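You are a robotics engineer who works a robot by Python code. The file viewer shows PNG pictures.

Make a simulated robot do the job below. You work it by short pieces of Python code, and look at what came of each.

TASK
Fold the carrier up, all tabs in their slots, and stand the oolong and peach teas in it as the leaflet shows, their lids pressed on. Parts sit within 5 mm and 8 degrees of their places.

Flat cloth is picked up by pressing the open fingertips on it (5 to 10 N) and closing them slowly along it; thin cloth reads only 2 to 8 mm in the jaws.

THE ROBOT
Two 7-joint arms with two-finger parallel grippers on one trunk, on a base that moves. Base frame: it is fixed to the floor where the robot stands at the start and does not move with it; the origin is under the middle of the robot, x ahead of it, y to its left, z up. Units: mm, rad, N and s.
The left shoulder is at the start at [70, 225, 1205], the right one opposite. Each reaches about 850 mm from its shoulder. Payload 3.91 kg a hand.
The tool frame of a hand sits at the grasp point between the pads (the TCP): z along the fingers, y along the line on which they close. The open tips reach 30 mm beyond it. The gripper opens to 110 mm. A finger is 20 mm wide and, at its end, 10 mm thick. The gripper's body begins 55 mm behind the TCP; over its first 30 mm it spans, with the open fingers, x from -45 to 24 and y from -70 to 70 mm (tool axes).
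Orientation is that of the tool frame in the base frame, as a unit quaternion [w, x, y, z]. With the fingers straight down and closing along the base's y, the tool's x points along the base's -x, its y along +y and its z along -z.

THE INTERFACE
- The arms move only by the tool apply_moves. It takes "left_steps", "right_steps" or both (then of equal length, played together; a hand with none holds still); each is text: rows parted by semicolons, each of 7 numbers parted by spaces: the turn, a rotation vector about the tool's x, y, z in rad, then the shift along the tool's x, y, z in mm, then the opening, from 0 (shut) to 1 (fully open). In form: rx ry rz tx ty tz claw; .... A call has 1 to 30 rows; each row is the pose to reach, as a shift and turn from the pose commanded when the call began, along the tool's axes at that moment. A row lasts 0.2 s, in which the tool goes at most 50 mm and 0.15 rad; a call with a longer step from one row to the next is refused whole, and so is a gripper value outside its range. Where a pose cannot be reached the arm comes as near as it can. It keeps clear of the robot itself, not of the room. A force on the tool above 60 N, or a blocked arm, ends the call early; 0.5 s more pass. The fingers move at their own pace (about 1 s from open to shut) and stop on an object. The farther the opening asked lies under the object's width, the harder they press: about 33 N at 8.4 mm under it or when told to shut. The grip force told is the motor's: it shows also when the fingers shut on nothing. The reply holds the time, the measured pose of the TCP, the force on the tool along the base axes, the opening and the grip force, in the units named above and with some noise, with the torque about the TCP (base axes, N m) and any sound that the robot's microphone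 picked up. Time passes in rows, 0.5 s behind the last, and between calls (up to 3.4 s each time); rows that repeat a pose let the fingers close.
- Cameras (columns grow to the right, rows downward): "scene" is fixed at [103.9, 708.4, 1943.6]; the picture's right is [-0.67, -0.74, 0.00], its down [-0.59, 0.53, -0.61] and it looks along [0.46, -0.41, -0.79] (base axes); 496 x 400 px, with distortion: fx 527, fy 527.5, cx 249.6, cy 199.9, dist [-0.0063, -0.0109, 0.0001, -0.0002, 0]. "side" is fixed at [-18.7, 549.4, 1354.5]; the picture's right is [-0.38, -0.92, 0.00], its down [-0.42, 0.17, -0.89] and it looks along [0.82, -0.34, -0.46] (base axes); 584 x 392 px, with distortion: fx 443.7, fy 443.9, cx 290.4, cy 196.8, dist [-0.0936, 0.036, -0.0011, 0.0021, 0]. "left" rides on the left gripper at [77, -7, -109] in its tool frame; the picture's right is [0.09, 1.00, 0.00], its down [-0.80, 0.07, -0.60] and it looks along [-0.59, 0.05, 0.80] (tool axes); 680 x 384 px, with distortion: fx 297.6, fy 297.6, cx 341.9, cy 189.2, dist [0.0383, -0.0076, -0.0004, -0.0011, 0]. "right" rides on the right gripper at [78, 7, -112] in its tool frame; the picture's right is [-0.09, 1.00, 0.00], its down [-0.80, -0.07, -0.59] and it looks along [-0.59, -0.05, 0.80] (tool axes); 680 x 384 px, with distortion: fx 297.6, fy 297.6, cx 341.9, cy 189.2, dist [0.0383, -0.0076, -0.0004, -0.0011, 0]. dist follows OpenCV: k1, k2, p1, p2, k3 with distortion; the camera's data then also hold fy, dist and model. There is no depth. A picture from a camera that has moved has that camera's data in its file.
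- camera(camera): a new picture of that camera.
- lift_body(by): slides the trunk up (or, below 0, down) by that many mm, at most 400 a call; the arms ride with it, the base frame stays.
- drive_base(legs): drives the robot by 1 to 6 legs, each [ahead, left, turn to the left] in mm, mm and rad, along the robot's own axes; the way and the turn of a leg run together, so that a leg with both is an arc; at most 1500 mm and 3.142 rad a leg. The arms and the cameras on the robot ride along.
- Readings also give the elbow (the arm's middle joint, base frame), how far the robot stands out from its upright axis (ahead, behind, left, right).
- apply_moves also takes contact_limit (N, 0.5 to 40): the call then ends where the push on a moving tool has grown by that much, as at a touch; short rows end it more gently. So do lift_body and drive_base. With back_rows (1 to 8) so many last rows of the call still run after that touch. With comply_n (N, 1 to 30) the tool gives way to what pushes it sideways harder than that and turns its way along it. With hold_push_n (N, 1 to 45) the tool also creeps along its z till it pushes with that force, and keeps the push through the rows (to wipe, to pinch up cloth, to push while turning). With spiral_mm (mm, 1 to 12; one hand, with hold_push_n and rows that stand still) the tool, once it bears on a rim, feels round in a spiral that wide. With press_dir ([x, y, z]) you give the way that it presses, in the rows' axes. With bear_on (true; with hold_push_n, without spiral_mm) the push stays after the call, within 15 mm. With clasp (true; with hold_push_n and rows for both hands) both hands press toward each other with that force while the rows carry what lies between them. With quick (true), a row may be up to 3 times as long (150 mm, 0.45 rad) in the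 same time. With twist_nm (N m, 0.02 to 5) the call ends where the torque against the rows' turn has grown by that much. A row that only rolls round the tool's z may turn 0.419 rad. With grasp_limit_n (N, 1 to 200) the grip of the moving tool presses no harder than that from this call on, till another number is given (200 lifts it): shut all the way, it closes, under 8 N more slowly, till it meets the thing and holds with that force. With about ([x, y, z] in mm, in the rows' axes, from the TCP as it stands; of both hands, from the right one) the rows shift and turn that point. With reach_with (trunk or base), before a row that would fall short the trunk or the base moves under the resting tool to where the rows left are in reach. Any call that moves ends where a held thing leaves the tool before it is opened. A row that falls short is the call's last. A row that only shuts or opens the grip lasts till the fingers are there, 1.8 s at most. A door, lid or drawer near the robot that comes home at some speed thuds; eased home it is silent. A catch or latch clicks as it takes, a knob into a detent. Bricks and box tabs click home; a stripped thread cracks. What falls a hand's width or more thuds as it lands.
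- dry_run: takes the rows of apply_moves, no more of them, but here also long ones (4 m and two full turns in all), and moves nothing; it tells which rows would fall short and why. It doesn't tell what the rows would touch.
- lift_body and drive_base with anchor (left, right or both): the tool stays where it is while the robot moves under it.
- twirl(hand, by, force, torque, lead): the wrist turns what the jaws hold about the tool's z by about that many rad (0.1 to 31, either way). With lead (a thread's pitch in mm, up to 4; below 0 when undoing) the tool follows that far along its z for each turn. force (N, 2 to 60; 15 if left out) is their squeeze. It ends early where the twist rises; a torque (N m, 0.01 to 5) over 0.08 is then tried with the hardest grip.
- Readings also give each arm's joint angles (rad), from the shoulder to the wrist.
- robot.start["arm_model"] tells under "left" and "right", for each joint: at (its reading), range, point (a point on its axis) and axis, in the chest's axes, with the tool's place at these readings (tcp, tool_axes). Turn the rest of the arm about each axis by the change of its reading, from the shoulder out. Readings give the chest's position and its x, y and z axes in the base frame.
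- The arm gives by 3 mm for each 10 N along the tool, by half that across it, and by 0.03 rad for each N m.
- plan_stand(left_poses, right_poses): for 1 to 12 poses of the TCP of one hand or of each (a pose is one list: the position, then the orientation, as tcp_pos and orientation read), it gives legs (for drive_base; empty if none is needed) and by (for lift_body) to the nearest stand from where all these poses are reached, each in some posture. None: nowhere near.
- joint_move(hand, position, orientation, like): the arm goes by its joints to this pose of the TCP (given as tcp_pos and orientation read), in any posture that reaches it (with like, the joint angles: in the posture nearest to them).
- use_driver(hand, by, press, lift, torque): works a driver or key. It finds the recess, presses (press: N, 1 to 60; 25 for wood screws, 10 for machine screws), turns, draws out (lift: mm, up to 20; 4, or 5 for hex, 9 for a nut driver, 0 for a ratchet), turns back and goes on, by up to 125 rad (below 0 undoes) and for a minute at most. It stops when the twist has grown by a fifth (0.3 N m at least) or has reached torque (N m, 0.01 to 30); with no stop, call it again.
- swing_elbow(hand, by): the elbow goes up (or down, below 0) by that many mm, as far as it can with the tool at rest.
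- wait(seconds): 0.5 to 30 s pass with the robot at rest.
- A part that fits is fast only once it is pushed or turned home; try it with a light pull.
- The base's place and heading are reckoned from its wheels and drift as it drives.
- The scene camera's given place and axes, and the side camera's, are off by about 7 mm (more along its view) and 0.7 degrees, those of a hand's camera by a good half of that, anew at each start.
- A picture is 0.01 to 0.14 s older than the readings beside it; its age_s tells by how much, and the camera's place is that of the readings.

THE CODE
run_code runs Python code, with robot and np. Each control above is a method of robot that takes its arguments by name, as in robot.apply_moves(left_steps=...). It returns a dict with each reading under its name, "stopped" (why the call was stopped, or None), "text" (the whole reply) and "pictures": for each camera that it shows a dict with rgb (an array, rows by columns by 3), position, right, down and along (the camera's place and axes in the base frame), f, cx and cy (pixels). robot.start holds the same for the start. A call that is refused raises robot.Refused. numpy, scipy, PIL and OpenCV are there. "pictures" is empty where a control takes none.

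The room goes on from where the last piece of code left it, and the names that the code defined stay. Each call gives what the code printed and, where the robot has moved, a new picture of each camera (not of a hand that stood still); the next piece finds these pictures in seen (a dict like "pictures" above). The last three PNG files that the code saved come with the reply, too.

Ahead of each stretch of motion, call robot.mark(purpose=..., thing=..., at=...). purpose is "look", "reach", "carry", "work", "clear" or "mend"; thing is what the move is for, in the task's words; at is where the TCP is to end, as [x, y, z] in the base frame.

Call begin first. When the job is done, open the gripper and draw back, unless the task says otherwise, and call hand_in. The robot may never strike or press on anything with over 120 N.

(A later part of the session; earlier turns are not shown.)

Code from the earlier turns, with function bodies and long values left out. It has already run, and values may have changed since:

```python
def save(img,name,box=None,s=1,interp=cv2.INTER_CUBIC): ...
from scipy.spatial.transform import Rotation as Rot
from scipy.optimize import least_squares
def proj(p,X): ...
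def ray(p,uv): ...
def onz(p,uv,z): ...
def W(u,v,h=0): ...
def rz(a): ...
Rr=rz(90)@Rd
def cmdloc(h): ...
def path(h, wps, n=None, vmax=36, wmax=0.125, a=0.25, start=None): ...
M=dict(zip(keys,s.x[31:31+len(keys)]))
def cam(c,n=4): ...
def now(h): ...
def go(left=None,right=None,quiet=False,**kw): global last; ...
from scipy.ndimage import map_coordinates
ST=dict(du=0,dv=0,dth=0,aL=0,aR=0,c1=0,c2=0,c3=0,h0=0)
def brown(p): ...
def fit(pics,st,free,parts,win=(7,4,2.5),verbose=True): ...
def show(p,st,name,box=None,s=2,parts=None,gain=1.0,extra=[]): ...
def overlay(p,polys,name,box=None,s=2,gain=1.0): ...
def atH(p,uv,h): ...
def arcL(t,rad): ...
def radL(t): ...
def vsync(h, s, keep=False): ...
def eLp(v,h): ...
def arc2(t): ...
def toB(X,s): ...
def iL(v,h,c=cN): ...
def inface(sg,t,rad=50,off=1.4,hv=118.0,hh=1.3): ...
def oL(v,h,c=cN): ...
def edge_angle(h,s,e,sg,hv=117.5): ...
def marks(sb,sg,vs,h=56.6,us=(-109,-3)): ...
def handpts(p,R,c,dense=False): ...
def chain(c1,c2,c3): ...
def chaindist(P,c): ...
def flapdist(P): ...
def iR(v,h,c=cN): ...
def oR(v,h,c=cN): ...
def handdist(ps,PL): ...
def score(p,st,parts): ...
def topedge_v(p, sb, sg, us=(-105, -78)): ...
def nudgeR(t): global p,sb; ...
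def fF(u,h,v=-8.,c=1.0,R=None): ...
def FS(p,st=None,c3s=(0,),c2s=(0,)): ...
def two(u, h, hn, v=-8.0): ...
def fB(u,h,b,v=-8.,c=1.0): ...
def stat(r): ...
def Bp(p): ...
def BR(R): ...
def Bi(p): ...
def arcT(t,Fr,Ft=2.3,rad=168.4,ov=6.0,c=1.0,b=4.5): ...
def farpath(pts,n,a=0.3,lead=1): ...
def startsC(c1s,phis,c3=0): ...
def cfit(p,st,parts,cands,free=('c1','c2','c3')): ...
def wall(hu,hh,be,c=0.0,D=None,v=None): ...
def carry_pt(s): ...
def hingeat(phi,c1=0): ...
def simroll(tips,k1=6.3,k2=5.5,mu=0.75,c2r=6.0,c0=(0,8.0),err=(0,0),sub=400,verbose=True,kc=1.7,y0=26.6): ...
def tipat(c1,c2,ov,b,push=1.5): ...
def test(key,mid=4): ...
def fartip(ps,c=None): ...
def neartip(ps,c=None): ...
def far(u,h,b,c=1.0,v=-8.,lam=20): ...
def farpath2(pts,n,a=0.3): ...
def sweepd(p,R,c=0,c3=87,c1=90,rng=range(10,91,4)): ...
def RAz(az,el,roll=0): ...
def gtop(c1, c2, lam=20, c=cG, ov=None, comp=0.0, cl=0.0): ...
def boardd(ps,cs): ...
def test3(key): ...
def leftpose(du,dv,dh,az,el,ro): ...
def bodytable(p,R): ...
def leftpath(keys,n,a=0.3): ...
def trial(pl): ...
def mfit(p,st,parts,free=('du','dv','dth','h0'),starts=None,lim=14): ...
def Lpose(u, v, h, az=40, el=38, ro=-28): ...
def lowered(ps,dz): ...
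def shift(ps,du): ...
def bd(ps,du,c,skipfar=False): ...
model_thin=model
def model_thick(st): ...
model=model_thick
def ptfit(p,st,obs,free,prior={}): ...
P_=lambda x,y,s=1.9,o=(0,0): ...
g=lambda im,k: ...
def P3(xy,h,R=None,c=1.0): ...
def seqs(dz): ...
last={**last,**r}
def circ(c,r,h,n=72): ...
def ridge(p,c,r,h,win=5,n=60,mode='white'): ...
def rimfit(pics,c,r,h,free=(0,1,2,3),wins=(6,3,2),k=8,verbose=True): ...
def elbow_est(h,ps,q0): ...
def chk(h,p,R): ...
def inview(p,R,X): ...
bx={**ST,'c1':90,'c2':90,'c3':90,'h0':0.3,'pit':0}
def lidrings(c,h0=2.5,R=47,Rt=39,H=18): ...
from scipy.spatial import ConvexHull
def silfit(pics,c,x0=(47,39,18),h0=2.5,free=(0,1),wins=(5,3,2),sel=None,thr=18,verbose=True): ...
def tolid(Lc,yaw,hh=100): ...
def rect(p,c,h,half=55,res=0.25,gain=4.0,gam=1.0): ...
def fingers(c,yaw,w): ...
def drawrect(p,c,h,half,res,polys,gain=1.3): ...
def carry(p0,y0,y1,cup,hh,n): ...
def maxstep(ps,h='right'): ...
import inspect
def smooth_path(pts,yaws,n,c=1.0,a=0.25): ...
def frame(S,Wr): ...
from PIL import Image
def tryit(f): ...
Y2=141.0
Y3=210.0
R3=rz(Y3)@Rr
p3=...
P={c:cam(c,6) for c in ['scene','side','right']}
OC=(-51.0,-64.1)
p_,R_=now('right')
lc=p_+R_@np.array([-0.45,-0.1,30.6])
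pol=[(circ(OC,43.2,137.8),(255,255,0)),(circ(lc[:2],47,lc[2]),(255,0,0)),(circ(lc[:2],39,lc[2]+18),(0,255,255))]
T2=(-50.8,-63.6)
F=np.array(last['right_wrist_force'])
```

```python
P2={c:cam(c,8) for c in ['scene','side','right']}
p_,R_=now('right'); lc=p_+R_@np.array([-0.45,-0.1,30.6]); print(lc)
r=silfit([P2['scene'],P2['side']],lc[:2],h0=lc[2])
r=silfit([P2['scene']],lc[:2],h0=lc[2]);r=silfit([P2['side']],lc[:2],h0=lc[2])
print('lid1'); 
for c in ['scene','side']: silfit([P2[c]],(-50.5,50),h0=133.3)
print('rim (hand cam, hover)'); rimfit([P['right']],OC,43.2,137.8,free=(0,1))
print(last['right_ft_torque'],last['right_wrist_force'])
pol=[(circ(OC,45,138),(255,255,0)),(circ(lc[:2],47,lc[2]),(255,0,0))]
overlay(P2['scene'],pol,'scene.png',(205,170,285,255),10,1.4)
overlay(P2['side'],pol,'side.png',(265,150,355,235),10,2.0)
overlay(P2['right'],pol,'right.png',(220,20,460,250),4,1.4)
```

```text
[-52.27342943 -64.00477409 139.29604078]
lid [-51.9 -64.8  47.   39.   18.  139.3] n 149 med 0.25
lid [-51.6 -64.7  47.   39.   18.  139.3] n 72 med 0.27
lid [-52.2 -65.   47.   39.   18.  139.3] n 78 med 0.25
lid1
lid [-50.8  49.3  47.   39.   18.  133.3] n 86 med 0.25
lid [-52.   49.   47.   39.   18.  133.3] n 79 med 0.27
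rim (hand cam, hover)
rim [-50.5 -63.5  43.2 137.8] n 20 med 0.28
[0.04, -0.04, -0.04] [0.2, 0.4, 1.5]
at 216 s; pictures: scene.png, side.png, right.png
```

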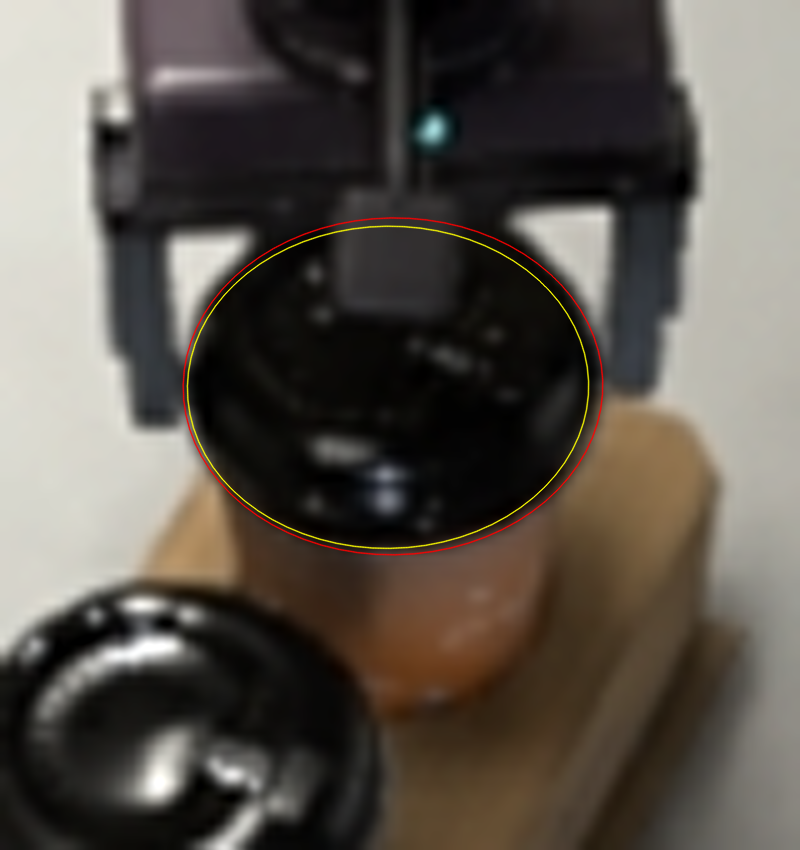

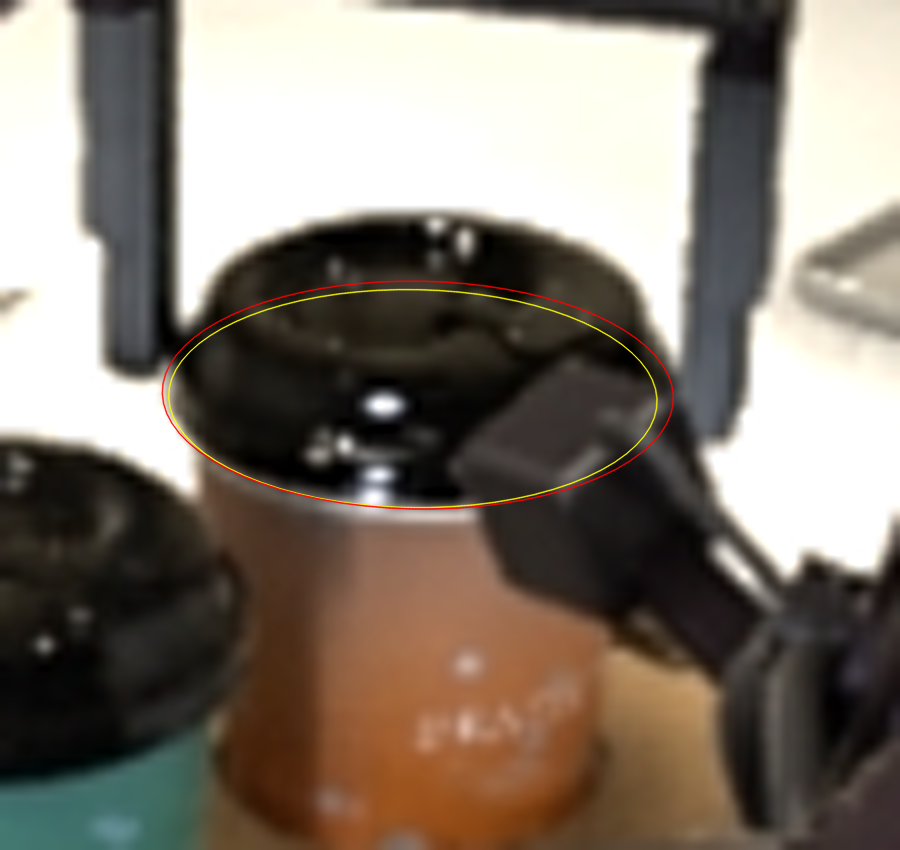

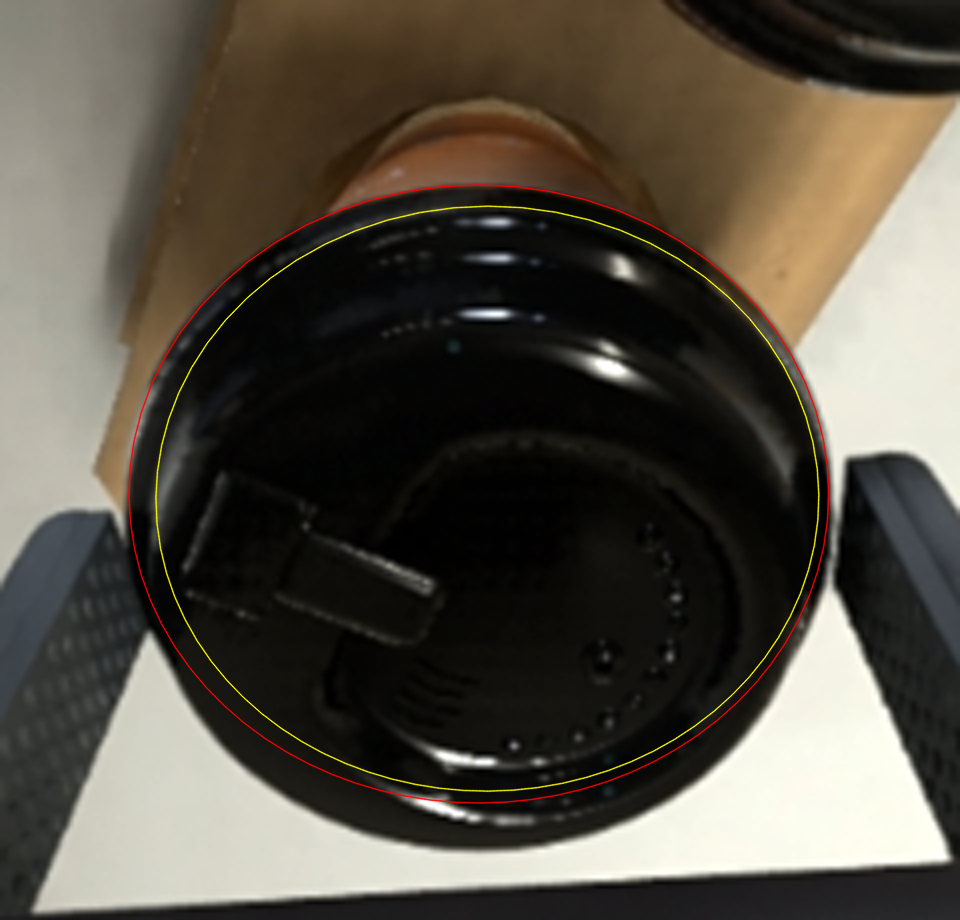

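```python
c0,Rc0=cmdloc('right'); print(c0,Rc0.round(3))
T2=(c0[0]+1.9,c0[1]+0.5)
robot.mark(purpose="carry",thing="lid for the peach tea",at=[float(x) for x in W(T2[0],T2[1],165)])
last['heard']=None
ps=[P3((c0[0]+0.8,c0[1]+0.2),c0[2]+1.3,Rc0,0.0),P3(T2,c0[2]+1.3,Rc0,0.0)]+[P3(T2,c0[2]+d,Rc0,0.0) for d in (0,-1.5,-3,-4.5,-6)]
go(right=ps,contact_limit=5)
print(now('right')[0],cmdloc('right')[0],last['heard'])
```

```text
[-52.76735846 -63.65805456 169.89356224] [[-0.5    0.866  0.   ]
 [ 0.866  0.5    0.   ]
 [ 0.     0.    -1.   ]]
t 218.2 stopped stopped in row 7 (right hand): the force on the tool changed by as much as was asked; the commanded pose now lies on the row's line, as far along as the tool got
left tcp [-234.3   39.7   93.3] cmd [-232.   42.   92.] drot [-1.01  1.36  0.  ] F [ 0.8 -0.  -0.1] T [ 0.02 -0.04  0.05] w 110.1 g 0.1 elbow [-233.  434.  309.] q [ 0.69  0.67 -2.2   2.31  0.91 -1.09 -2.14]
right tcp [-50.7 -64.4 167.6] cmd [-50.9 -63.2 163.9] drot [-0.09 -0.28 -0.27] F [-1.5  0.3  1.7] T [-0.05  0.02  0.02] w 96.2 g 12.7 elbow [-111. -325.  537.] q [ 1.72  0.54 -1.99  1.99 -1.2  -0.03 -2.24]
  > stopped in row 7 (right hand): the force on the tool changed by as much as was asked; the commanded pose now lies on the row's line, as far along as the tool got
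[-50.68708992 -64.3842505  167.59989343] [-50.68708992 -64.3842505  167.59989343] None
at 218 s; pictures: scene, side
```

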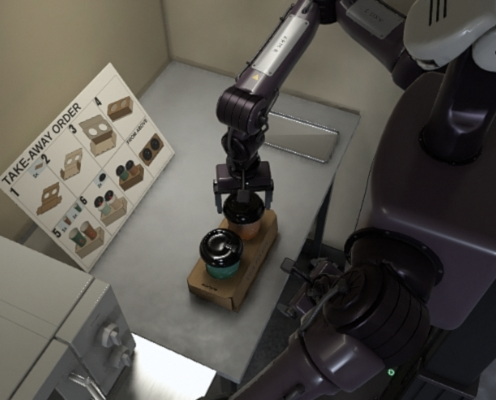

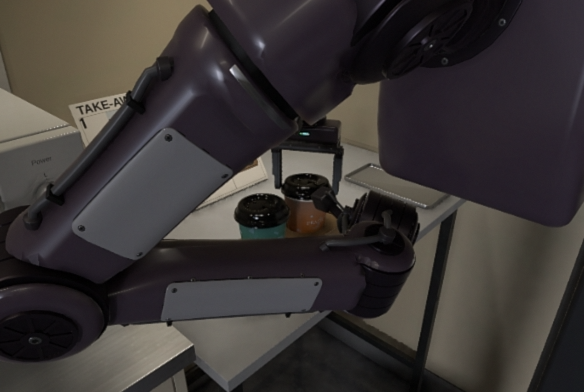

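```python
P3_={c:cam(c,8) for c in ['scene','side','right']}
p_,R_=now('right'); lc=p_+R_@np.array([-0.45,-0.1,30.6]); print(p_,lc)
for c in ['scene','side']:
    silfit([P3_[c]],lc[:2],h0=lc[2]); silfit([P2[c]],lc[:2],h0=139.3)
silfit([P3_['scene'],P3_['side']],lc[:2],h0=lc[2],free=(0,1,5)); silfit([P2['scene'],P2['side']],lc[:2],h0=139.3,free=(0,1,5))
def pair(a,b,box,s,gain,name):
    x0,y0,x1,y1=box
    ims=[np.array(Image.fromarray(np.clip(g(p['rgb'],gain),0,255).astype(np.uint8)).crop(box).resize(((x1-x0)*s,(y1-y0)*s),Image.BICUBIC)) for p in (a,b)]
    Image.fromarray(np.hstack(ims)).save(name)
pair(P2['side'],P3_['side'],(270,160,345,240),9,2.0,'side.png')
pair(P2['scene'],P3_['scene'],(210,175,280,250),9,1.4,'scene.png')
pair(P2['right'],P3_['right'],(230,30,450,245),3,1.5,'right.png')
```

```text
[-50.68708992 -64.3842505  167.59989343] [-50.40069497 -64.87407602 137.0016819 ]
lid [-49.7 -65.6  47.   39.   18.  137. ] n 73 med 0.49
lid [-51.6 -64.7  47.   39.   18.  139.3] n 72 med 0.29
lid [-54.5 -62.1  47.   39.   18.  137. ] n 66 med 0.44
lid [-52.2 -65.   47.   39.   18.  139.3] n 77 med 0.25
lid [-48.5 -68.3  47.   39.   18.  133. ] n 139 med 0.49
lid [-51.6 -65.2  47.   39.   18.  138.9] n 149 med 0.25
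at 218 s; pictures: side.png, scene.png, right.png
```

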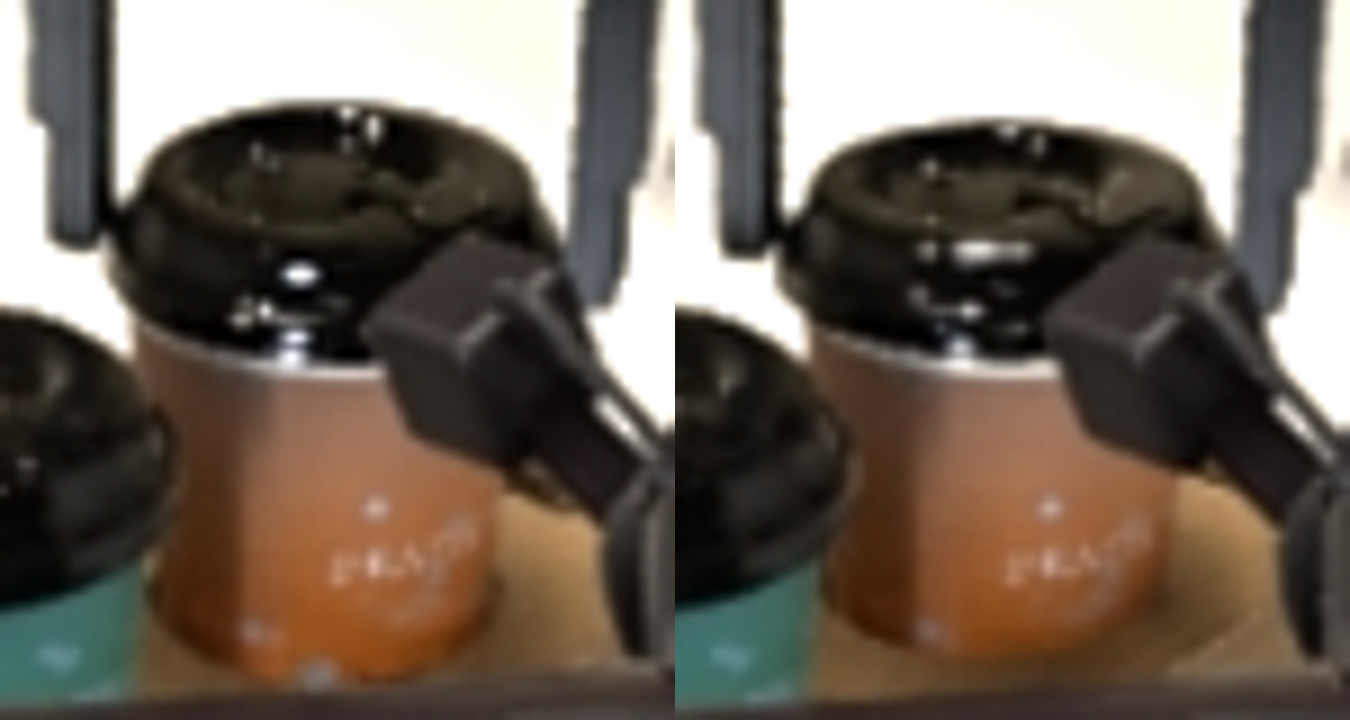

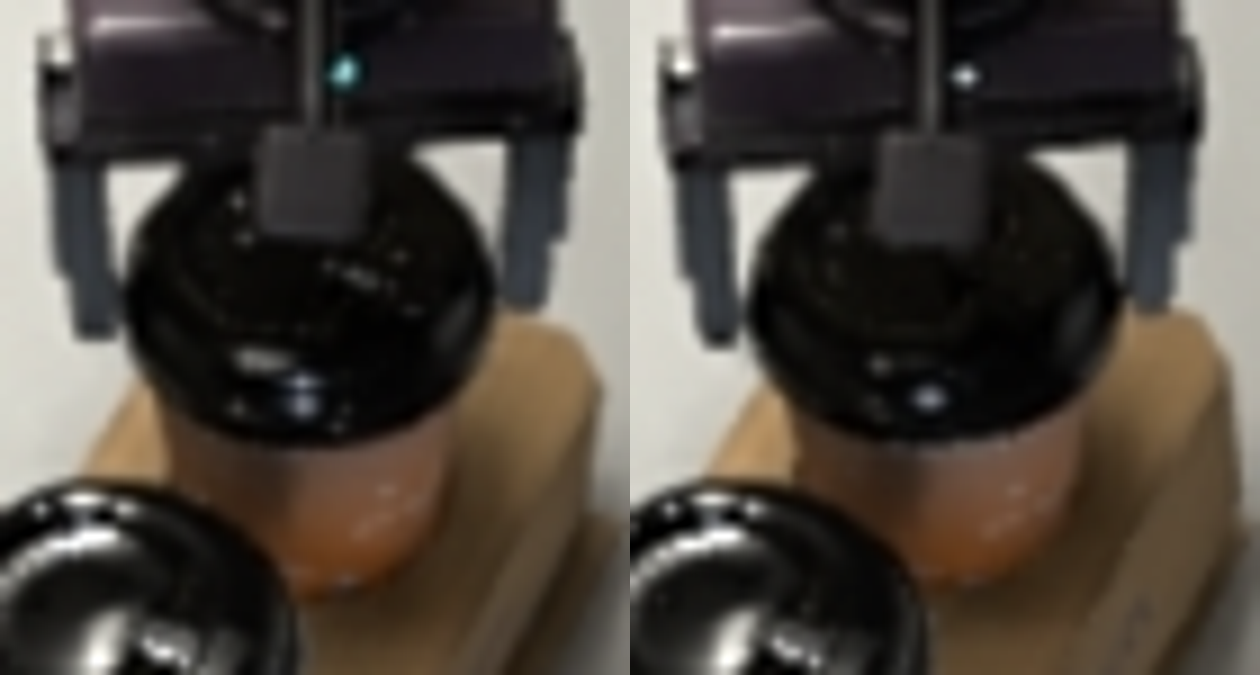

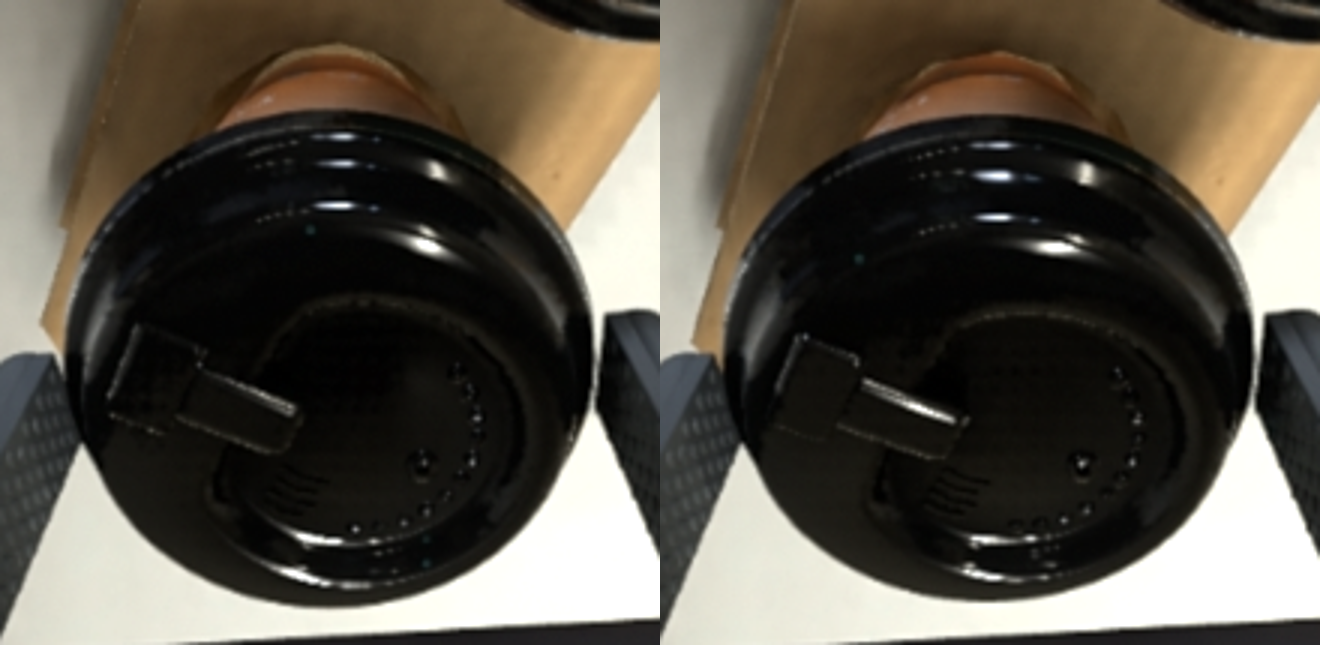

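```python
pair(P2['scene'],P3_['scene'],(180,190,290,320),6,1.6,'scene.png')
pair(P2['side'],P3_['side'],(225,160,350,250),5,2.0,'side.png')
Pl=cam('left',6); save(g(Pl['rgb'],1.3),'left.png',None,2)
```

```text
at 218 s; pictures: scene.png, side.png, left.png
```

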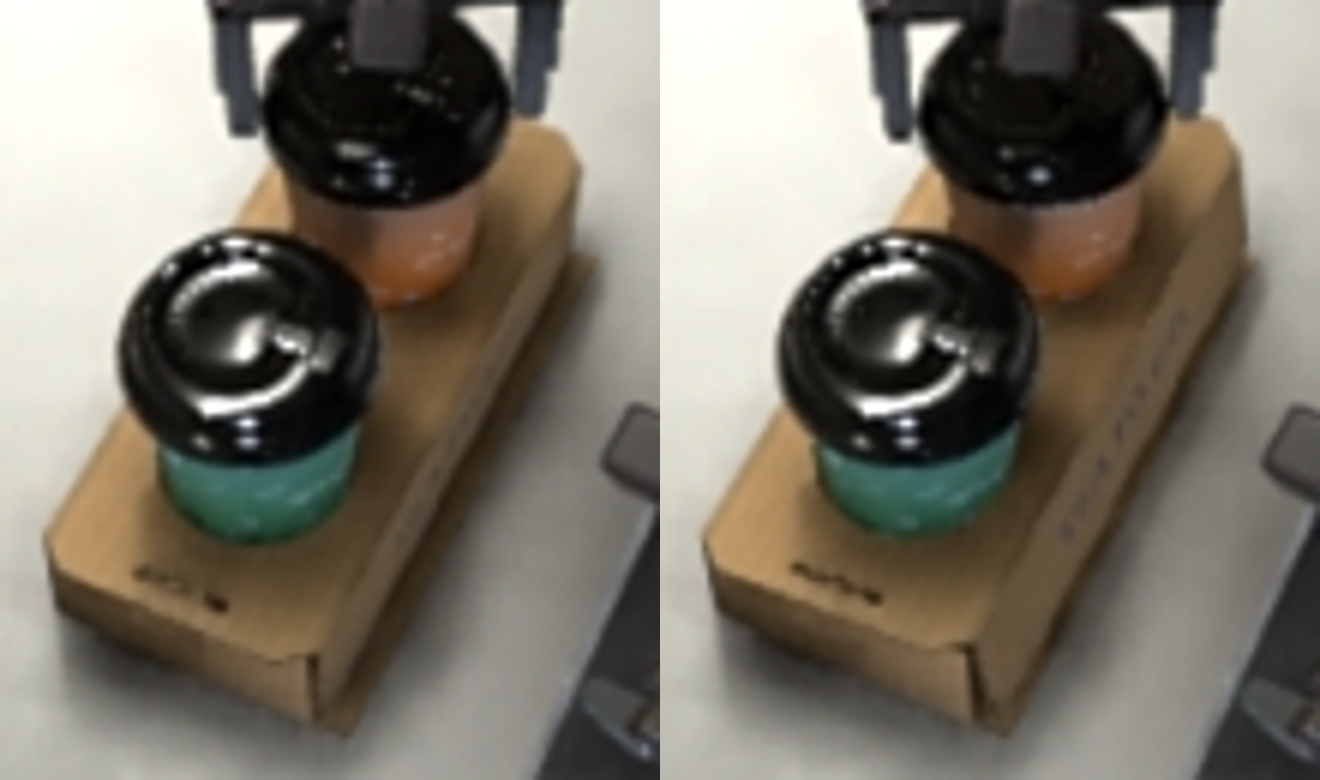

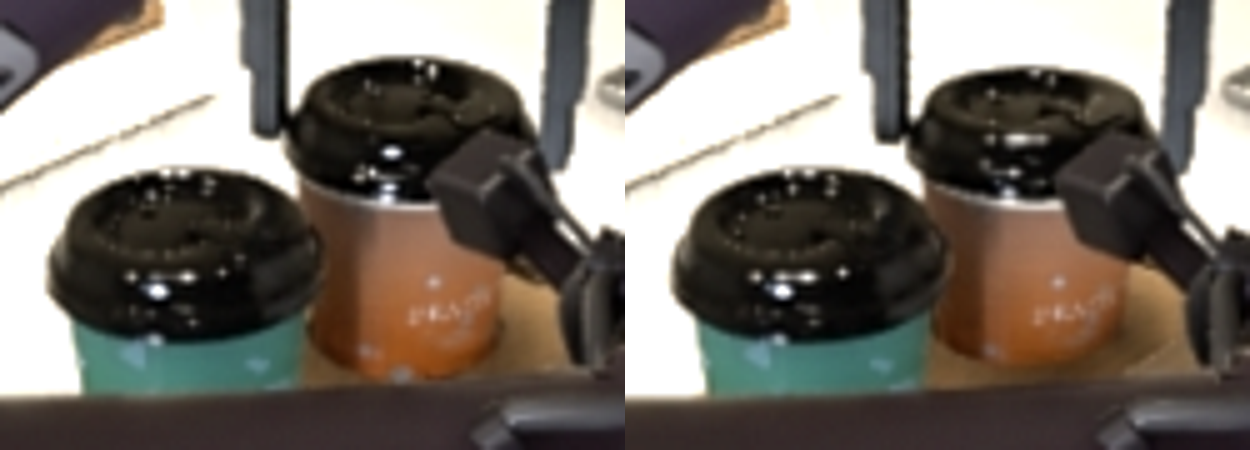

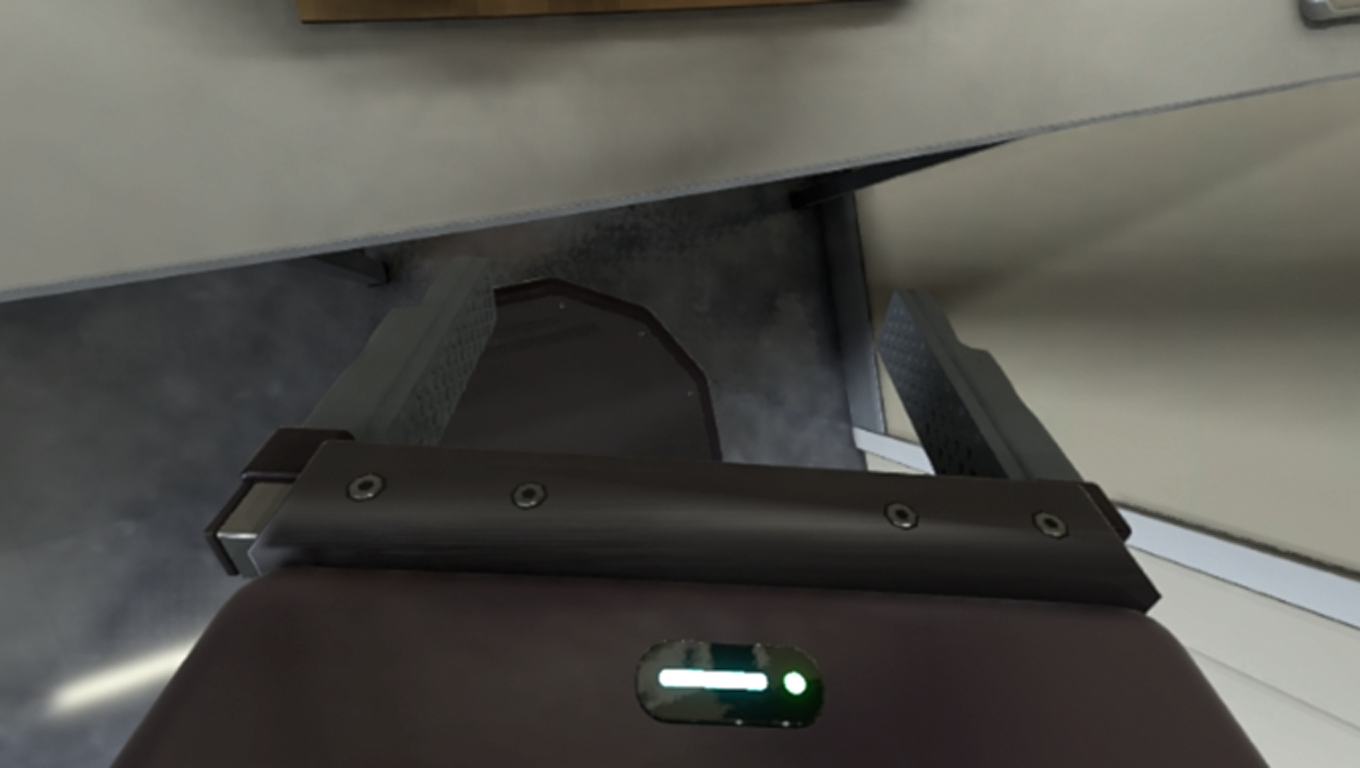

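```python
print(bx); print(ST); print(M)
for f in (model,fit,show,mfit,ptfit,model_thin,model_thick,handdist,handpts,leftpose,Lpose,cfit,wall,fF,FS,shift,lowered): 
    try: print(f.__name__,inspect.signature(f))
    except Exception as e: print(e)
m=model(bx)
print(type(m))
np.set_printoptions(suppress=True,precision=1,linewidth=160)
for k,v in (m.items() if isinstance(m,dict) else enumerate(m)):
    print(k,np.shape(v)); 
    v=np.array(v)
    if len(v)<40: print(np.round(v,1).tolist())
```

```text
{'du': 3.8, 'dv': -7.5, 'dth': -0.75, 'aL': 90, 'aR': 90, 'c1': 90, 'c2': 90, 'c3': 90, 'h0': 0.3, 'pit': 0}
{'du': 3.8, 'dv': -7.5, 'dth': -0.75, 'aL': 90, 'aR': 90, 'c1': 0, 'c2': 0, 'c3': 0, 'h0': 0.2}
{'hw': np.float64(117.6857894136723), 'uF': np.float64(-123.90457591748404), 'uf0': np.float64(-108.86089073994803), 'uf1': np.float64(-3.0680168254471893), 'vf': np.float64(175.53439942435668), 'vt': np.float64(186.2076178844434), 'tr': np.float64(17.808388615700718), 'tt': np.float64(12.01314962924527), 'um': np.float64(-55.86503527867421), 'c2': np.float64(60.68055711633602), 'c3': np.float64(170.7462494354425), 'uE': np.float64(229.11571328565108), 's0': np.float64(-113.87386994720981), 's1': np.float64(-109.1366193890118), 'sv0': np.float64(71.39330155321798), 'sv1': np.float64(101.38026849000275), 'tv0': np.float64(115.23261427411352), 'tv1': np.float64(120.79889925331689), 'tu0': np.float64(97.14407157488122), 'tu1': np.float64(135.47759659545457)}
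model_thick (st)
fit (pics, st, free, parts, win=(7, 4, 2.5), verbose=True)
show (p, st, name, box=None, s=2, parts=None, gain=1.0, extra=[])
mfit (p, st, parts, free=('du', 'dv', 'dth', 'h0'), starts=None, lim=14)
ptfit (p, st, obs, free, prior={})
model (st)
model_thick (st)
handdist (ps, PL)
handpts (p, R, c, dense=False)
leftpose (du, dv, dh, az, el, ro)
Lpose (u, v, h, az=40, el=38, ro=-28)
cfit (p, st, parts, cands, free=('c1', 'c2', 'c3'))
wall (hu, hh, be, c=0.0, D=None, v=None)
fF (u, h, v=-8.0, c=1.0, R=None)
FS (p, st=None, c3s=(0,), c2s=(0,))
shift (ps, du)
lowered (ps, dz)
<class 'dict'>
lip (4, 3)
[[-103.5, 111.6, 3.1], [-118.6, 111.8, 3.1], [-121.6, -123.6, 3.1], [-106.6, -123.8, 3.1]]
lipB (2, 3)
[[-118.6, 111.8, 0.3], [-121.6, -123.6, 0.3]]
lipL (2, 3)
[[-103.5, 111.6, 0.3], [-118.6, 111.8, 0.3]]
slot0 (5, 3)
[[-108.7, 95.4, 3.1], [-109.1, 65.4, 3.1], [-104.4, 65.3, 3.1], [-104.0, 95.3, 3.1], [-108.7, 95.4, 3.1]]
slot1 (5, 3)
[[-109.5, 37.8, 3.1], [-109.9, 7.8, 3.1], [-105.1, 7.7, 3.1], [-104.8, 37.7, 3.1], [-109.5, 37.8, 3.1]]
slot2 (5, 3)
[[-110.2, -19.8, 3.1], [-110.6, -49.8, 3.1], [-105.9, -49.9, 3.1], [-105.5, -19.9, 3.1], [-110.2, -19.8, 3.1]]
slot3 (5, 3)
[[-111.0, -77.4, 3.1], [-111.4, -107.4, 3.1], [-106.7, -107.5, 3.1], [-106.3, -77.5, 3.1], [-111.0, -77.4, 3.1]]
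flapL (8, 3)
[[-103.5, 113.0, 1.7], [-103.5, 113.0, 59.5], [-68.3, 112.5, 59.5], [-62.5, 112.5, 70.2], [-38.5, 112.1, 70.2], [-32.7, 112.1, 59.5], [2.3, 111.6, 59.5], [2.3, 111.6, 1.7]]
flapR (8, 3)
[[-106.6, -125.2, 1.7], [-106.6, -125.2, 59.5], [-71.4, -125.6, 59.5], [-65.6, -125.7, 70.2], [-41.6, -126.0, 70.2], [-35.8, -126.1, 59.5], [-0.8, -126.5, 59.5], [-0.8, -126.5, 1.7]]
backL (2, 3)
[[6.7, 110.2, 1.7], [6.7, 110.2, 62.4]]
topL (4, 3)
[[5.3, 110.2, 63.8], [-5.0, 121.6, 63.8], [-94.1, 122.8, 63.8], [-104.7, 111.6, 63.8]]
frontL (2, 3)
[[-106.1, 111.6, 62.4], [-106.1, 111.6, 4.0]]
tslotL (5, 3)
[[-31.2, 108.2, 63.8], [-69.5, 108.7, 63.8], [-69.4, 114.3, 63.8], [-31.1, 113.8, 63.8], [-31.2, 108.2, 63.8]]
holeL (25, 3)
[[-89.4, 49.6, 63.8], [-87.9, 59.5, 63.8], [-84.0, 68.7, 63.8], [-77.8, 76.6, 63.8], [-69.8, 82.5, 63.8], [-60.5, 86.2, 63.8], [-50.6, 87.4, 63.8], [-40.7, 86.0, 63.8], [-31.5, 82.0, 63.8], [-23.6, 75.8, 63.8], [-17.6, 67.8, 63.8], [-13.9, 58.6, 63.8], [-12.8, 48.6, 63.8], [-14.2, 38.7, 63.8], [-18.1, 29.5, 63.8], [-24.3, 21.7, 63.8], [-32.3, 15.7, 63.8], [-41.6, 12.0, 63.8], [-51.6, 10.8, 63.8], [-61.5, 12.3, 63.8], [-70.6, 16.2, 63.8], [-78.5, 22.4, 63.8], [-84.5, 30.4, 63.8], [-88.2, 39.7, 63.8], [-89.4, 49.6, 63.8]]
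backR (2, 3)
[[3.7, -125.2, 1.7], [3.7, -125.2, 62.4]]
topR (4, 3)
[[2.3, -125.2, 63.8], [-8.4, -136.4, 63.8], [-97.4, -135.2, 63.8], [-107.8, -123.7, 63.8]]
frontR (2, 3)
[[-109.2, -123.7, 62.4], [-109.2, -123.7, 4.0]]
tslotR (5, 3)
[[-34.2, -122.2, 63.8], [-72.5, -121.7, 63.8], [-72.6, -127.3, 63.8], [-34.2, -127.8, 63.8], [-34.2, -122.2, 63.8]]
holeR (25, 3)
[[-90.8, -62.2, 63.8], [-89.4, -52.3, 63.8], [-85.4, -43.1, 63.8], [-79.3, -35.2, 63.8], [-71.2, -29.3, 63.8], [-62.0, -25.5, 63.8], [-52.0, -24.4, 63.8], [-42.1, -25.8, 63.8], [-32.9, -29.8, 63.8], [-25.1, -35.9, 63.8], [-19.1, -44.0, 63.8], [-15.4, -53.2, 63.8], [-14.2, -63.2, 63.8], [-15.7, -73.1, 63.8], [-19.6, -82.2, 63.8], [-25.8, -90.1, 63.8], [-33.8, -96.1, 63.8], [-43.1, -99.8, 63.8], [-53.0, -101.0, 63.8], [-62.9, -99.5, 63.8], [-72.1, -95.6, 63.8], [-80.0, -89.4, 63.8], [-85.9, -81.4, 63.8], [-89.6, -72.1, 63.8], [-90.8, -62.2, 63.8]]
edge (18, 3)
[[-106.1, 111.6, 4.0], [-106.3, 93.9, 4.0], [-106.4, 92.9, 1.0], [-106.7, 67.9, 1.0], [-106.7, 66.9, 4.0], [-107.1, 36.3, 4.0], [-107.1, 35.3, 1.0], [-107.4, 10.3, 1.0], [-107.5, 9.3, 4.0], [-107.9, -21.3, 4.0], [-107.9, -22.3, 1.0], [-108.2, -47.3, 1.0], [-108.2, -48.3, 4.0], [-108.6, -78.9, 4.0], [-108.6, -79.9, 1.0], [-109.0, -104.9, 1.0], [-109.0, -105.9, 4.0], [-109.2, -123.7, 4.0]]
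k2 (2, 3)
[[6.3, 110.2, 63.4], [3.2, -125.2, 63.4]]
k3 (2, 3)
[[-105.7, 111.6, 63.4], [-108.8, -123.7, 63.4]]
at 218 s; pictures: none, as the robot has not moved
```

```python
parts=['lip','topL','topR','frontL','frontR','edge','k3','tslotL','flapL']
show(P2['scene'],bx,'a.png',(185,195,290,320),8,gain=1.6,parts=parts)
show(P3_['scene'],bx,'b.png',(185,195,290,320),8,gain=1.6,parts=parts)
save(g(P3_['scene']['rgb'],1.8),'c.png',(185,195,290,320),8)
```

```text
at 218 s; pictures: a.png, b.png, c.png
```

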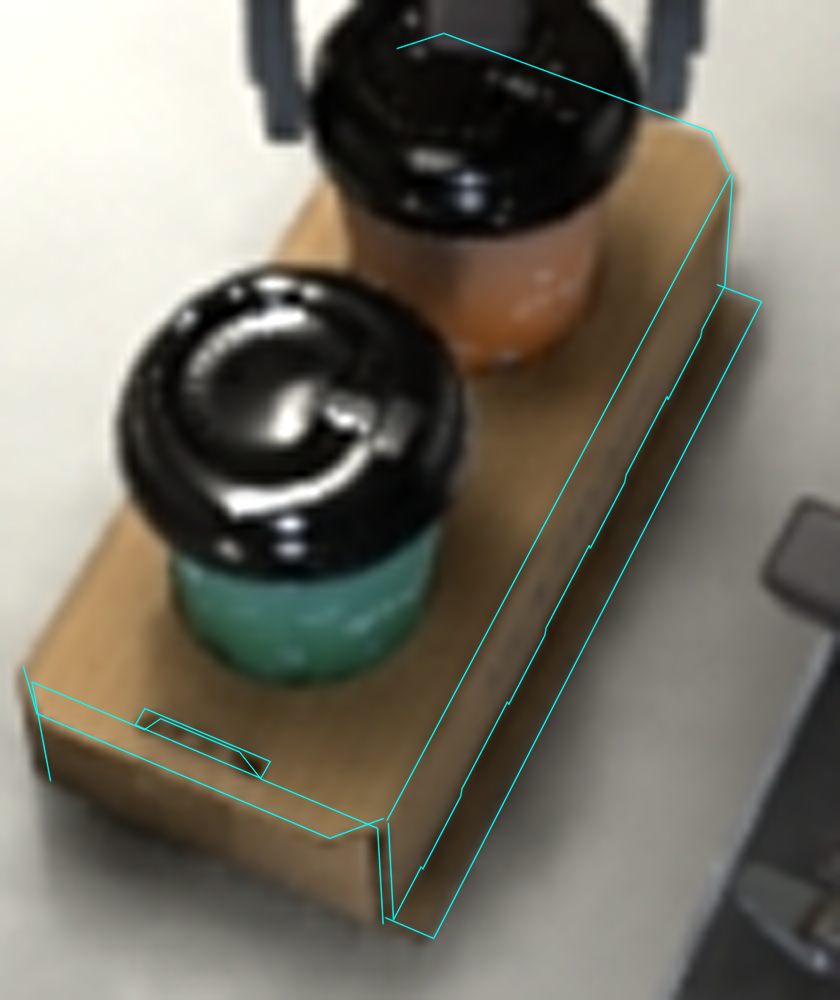

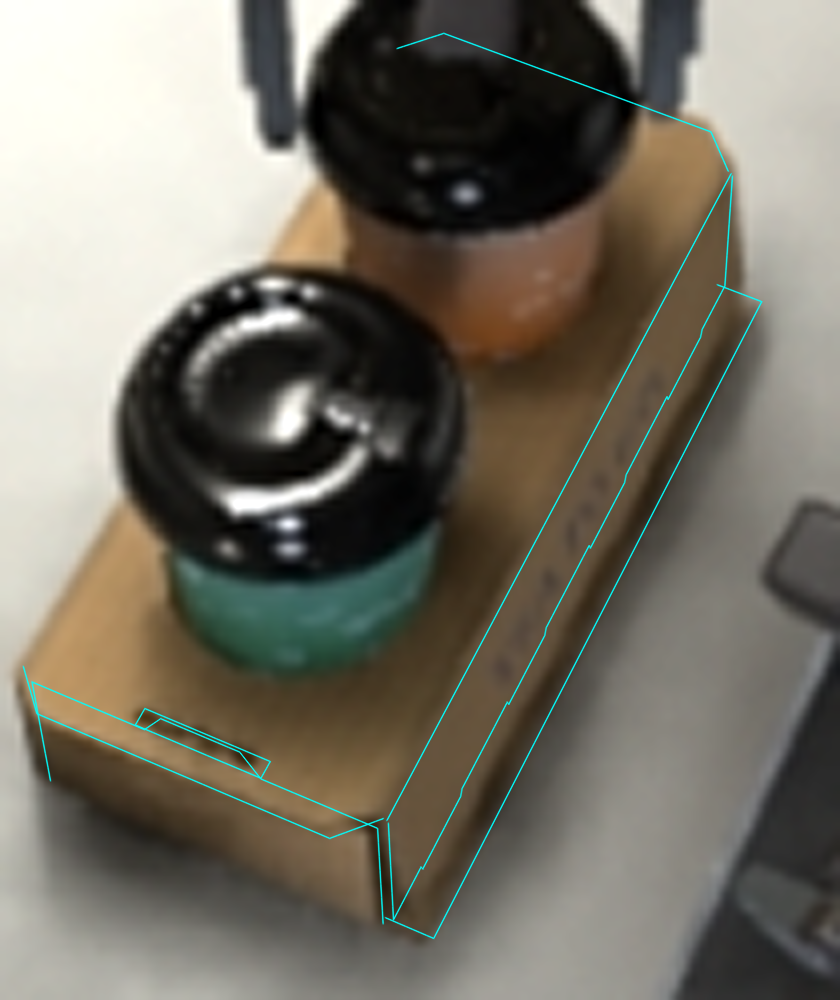

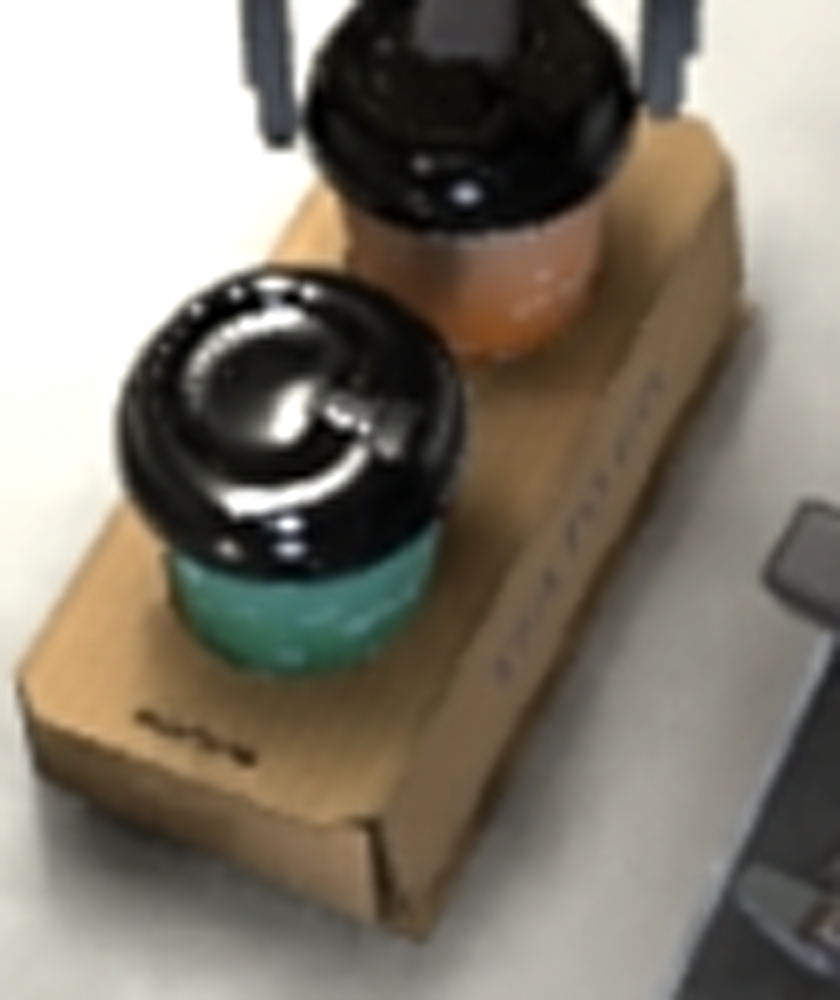

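```python
import cv2
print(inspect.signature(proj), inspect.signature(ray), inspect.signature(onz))
def lidpts(c,th,ax=30.0):
    a=np.radians(ax); k=np.array([np.cos(a),np.sin(a),0.]); Rt_=Rot.from_rotvec(k*th).as_matrix()   # th>0: side at ax+90 up
    t=np.linspace(0,2*np.pi,240,endpoint=False); out=[]
    for r_,z_ in ((47.3,0),(47.3,5.5),(39.5,18)):
        out.append(np.c_[r_*np.cos(t),r_*np.sin(t),np.full(len(t),z_)])
    return (np.vstack(out)-[0,0,3])@Rt_.T+[0,0,3]+np.array(c)
def Wn(X): return np.array([W(*x) for x in X])
def prj(p,X): return np.array(proj(p,Wn(X))).reshape(-1,2)
q=prj(P2['right'],lidpts((-52.3,-64,139.3),0)); print(q.min(0),q.max(0))
def outline(p,c,th,win=4,thr=14):
    q=prj(p,lidpts(c,th)); H=q[ConvexHull(q).vertices]; H=np.vstack([H,H[:1]])
    d=np.r_[0,np.cumsum(np.linalg.norm(np.diff(H,axis=0),axis=1))]; s=np.linspace(0,d[-1],140,endpoint=False)
    Q=np.c_[np.interp(s,d,H[:,0]),np.interp(s,d,H[:,1])]; T=np.roll(Q,-1,0)-np.roll(Q,1,0); N=np.c_[T[:,1],-T[:,0]]; N/=np.linalg.norm(N,axis=1)[:,None]
    if np.mean(np.sum(N*(Q-Q.mean(0)),1))<0: N=-N
    im=np.asarray(p['rgb'],float).mean(2); ts=np.arange(-win,win+.01,.1); out=[]
    for q_,n_ in zip(Q,N):
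        pr=map_coordinates(im,[q_[1]+ts*n_[1],q_[0]+ts*n_[0]],order=3,prefilter=False)
        gr=np.gradient(pr,ts); i=np.argmax(gr)
        if gr[i]>thr and 2<i<len(ts)-3: out.append(q_+ts[i]*n_)
    return np.array(out)
def sd(p,c,th,E):
    q=prj(p,lidpts(c,th)); eq=ConvexHull(q).equations
    return (E@eq[:,:2].T+eq[:,2]).max(1)
for nm,PP,c0_,t0 in (('before',P2,(-52.3,-64.2,139.3),0.0),('now',P3_,(-50.4,-64.9,137),0.08)):
    Es={c:outline(PP[c],c0_,t0,win=5 if c=='right' else 2.5,thr=9) for c in PP}
    for use in (['right'],['scene','side'],['scene','side','right']):
        r=least_squares(lambda x:np.concatenate([sd(PP[c],x[:3],x[3],Es[c])*(0.5 if c=='right' else 1) for c in use]),np.r_[c0_,t0],loss='soft_l1',f_scale=0.3,x_scale=[1,1,1,.02],diff_step=None)
        print(nm,use,np.round(r.x[:3],2).tolist(),round(np.degrees(r.x[3]),2),len(r.fun),round(float(np.median(abs(r.fun))),2))
```

```text
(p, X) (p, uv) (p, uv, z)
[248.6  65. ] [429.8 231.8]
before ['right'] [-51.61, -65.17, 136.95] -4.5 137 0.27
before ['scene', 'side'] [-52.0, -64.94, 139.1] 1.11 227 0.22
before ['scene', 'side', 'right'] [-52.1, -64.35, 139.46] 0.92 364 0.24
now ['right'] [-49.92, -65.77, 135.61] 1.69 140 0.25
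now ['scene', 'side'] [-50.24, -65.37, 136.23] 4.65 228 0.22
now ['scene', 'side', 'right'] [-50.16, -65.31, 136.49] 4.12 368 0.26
at 218 s; pictures: none, as the robot has not moved
```

```python
c0,Rc0=cmdloc('right')
T2=(c0[0]-0.9,c0[1]+1.9)
robot.mark(purpose="mend",thing="centre the lid on the peach tea",at=[float(x) for x in W(T2[0],T2[1],165.5)])
last['heard']=None
ps=[P3((c0[0]-0.45,c0[1]+1.0),c0[2]+0.5,Rc0,0.0),P3(T2,c0[2]+0.5,Rc0,0.0)]+[P3(T2,c0[2]+d,Rc0,0.0) for d in (0,-1,-2,-3,-3,-3)]
go(right=ps,contact_limit=4)
print(now('right')[0],cmdloc('right')[0],last['heard'])
def lidstate(c0_,t0):
    PP={c:cam(c,8) for c in ['scene','side','right']}
    x=np.r_[c0_,t0]
    for it in range(2):
        Es={c:outline(PP[c],x[:3],x[3],win=5 if c=='right' else 2.5,thr=9) for c in PP}
        for use in (['right'],['scene','side'],['scene','side','right']):
            r=least_squares(lambda y:np.concatenate([sd(PP[c],y[:3],y[3],Es[c])*(0.5 if c=='right' else 1) for c in use]),x,loss='soft_l1',f_scale=0.3,x_scale=[1,1,1,.02])
            if it: print(use,np.round(r.x[:3],2).tolist(),round(np.degrees(r.x[3]),2),len(r.fun),round(float(np.median(abs(r.fun))),2))
        x=r.x
    return PP
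p_,R_=now('right')
P4=lidstate(p_+R_@np.array([-0.45,-0.1,30.6]),0.04)
pair(P3_['side'],P4['side'],(270,160,345,240),9,2.0,'side.png')
pair(P3_['scene'],P4['scene'],(180,190,290,320),6,1.6,'scene.png')
pair(P3_['right'],P4['right'],(230,30,450,245),3,1.5,'right.png')
```

```text
t 219.9 stopped None
left tcp [-234.2   39.5   93.3] cmd [-232.   42.   92.] drot [-1.   1.4 -0. ] F [-0.7  0.7  0.3] T [ 0.  0. -0.] w 110.1 g 0.1 elbow [-233.  434.  309.] q [ 0.7  0.7 -2.2  2.3  0.9 -1.1 -2.1]
right tcp [-50.2 -62.6 164.9] cmd [-51.6 -62.5 164.6] drot [-0.1 -0.4 -0.2] F [-0.5  0.   1.1] T [-0. -0. -0.] w 96.2 g 13.4 elbow [-110. -324.  537.] q [ 1.7  0.5 -2.   2.  -1.2 -0.  -2.2]
  > left_mean force: [0.3, 0.19, 0.21]
  > right_mean force: [-0.57, 0.21, 1.39]
[-50.2 -62.6 164.9] [-51.6 -62.5 164.6] None
['right'] [-49.14, -64.4, 131.88] -4.59 136 0.25
['scene', 'side'] [-51.28, -63.42, 133.75] 0.71 224 0.21
['scene', 'side', 'right'] [-49.79, -63.98, 133.28] -0.14 360 0.34
at 220 s; pictures: scene, side, side.png, scene.png, right.png
```

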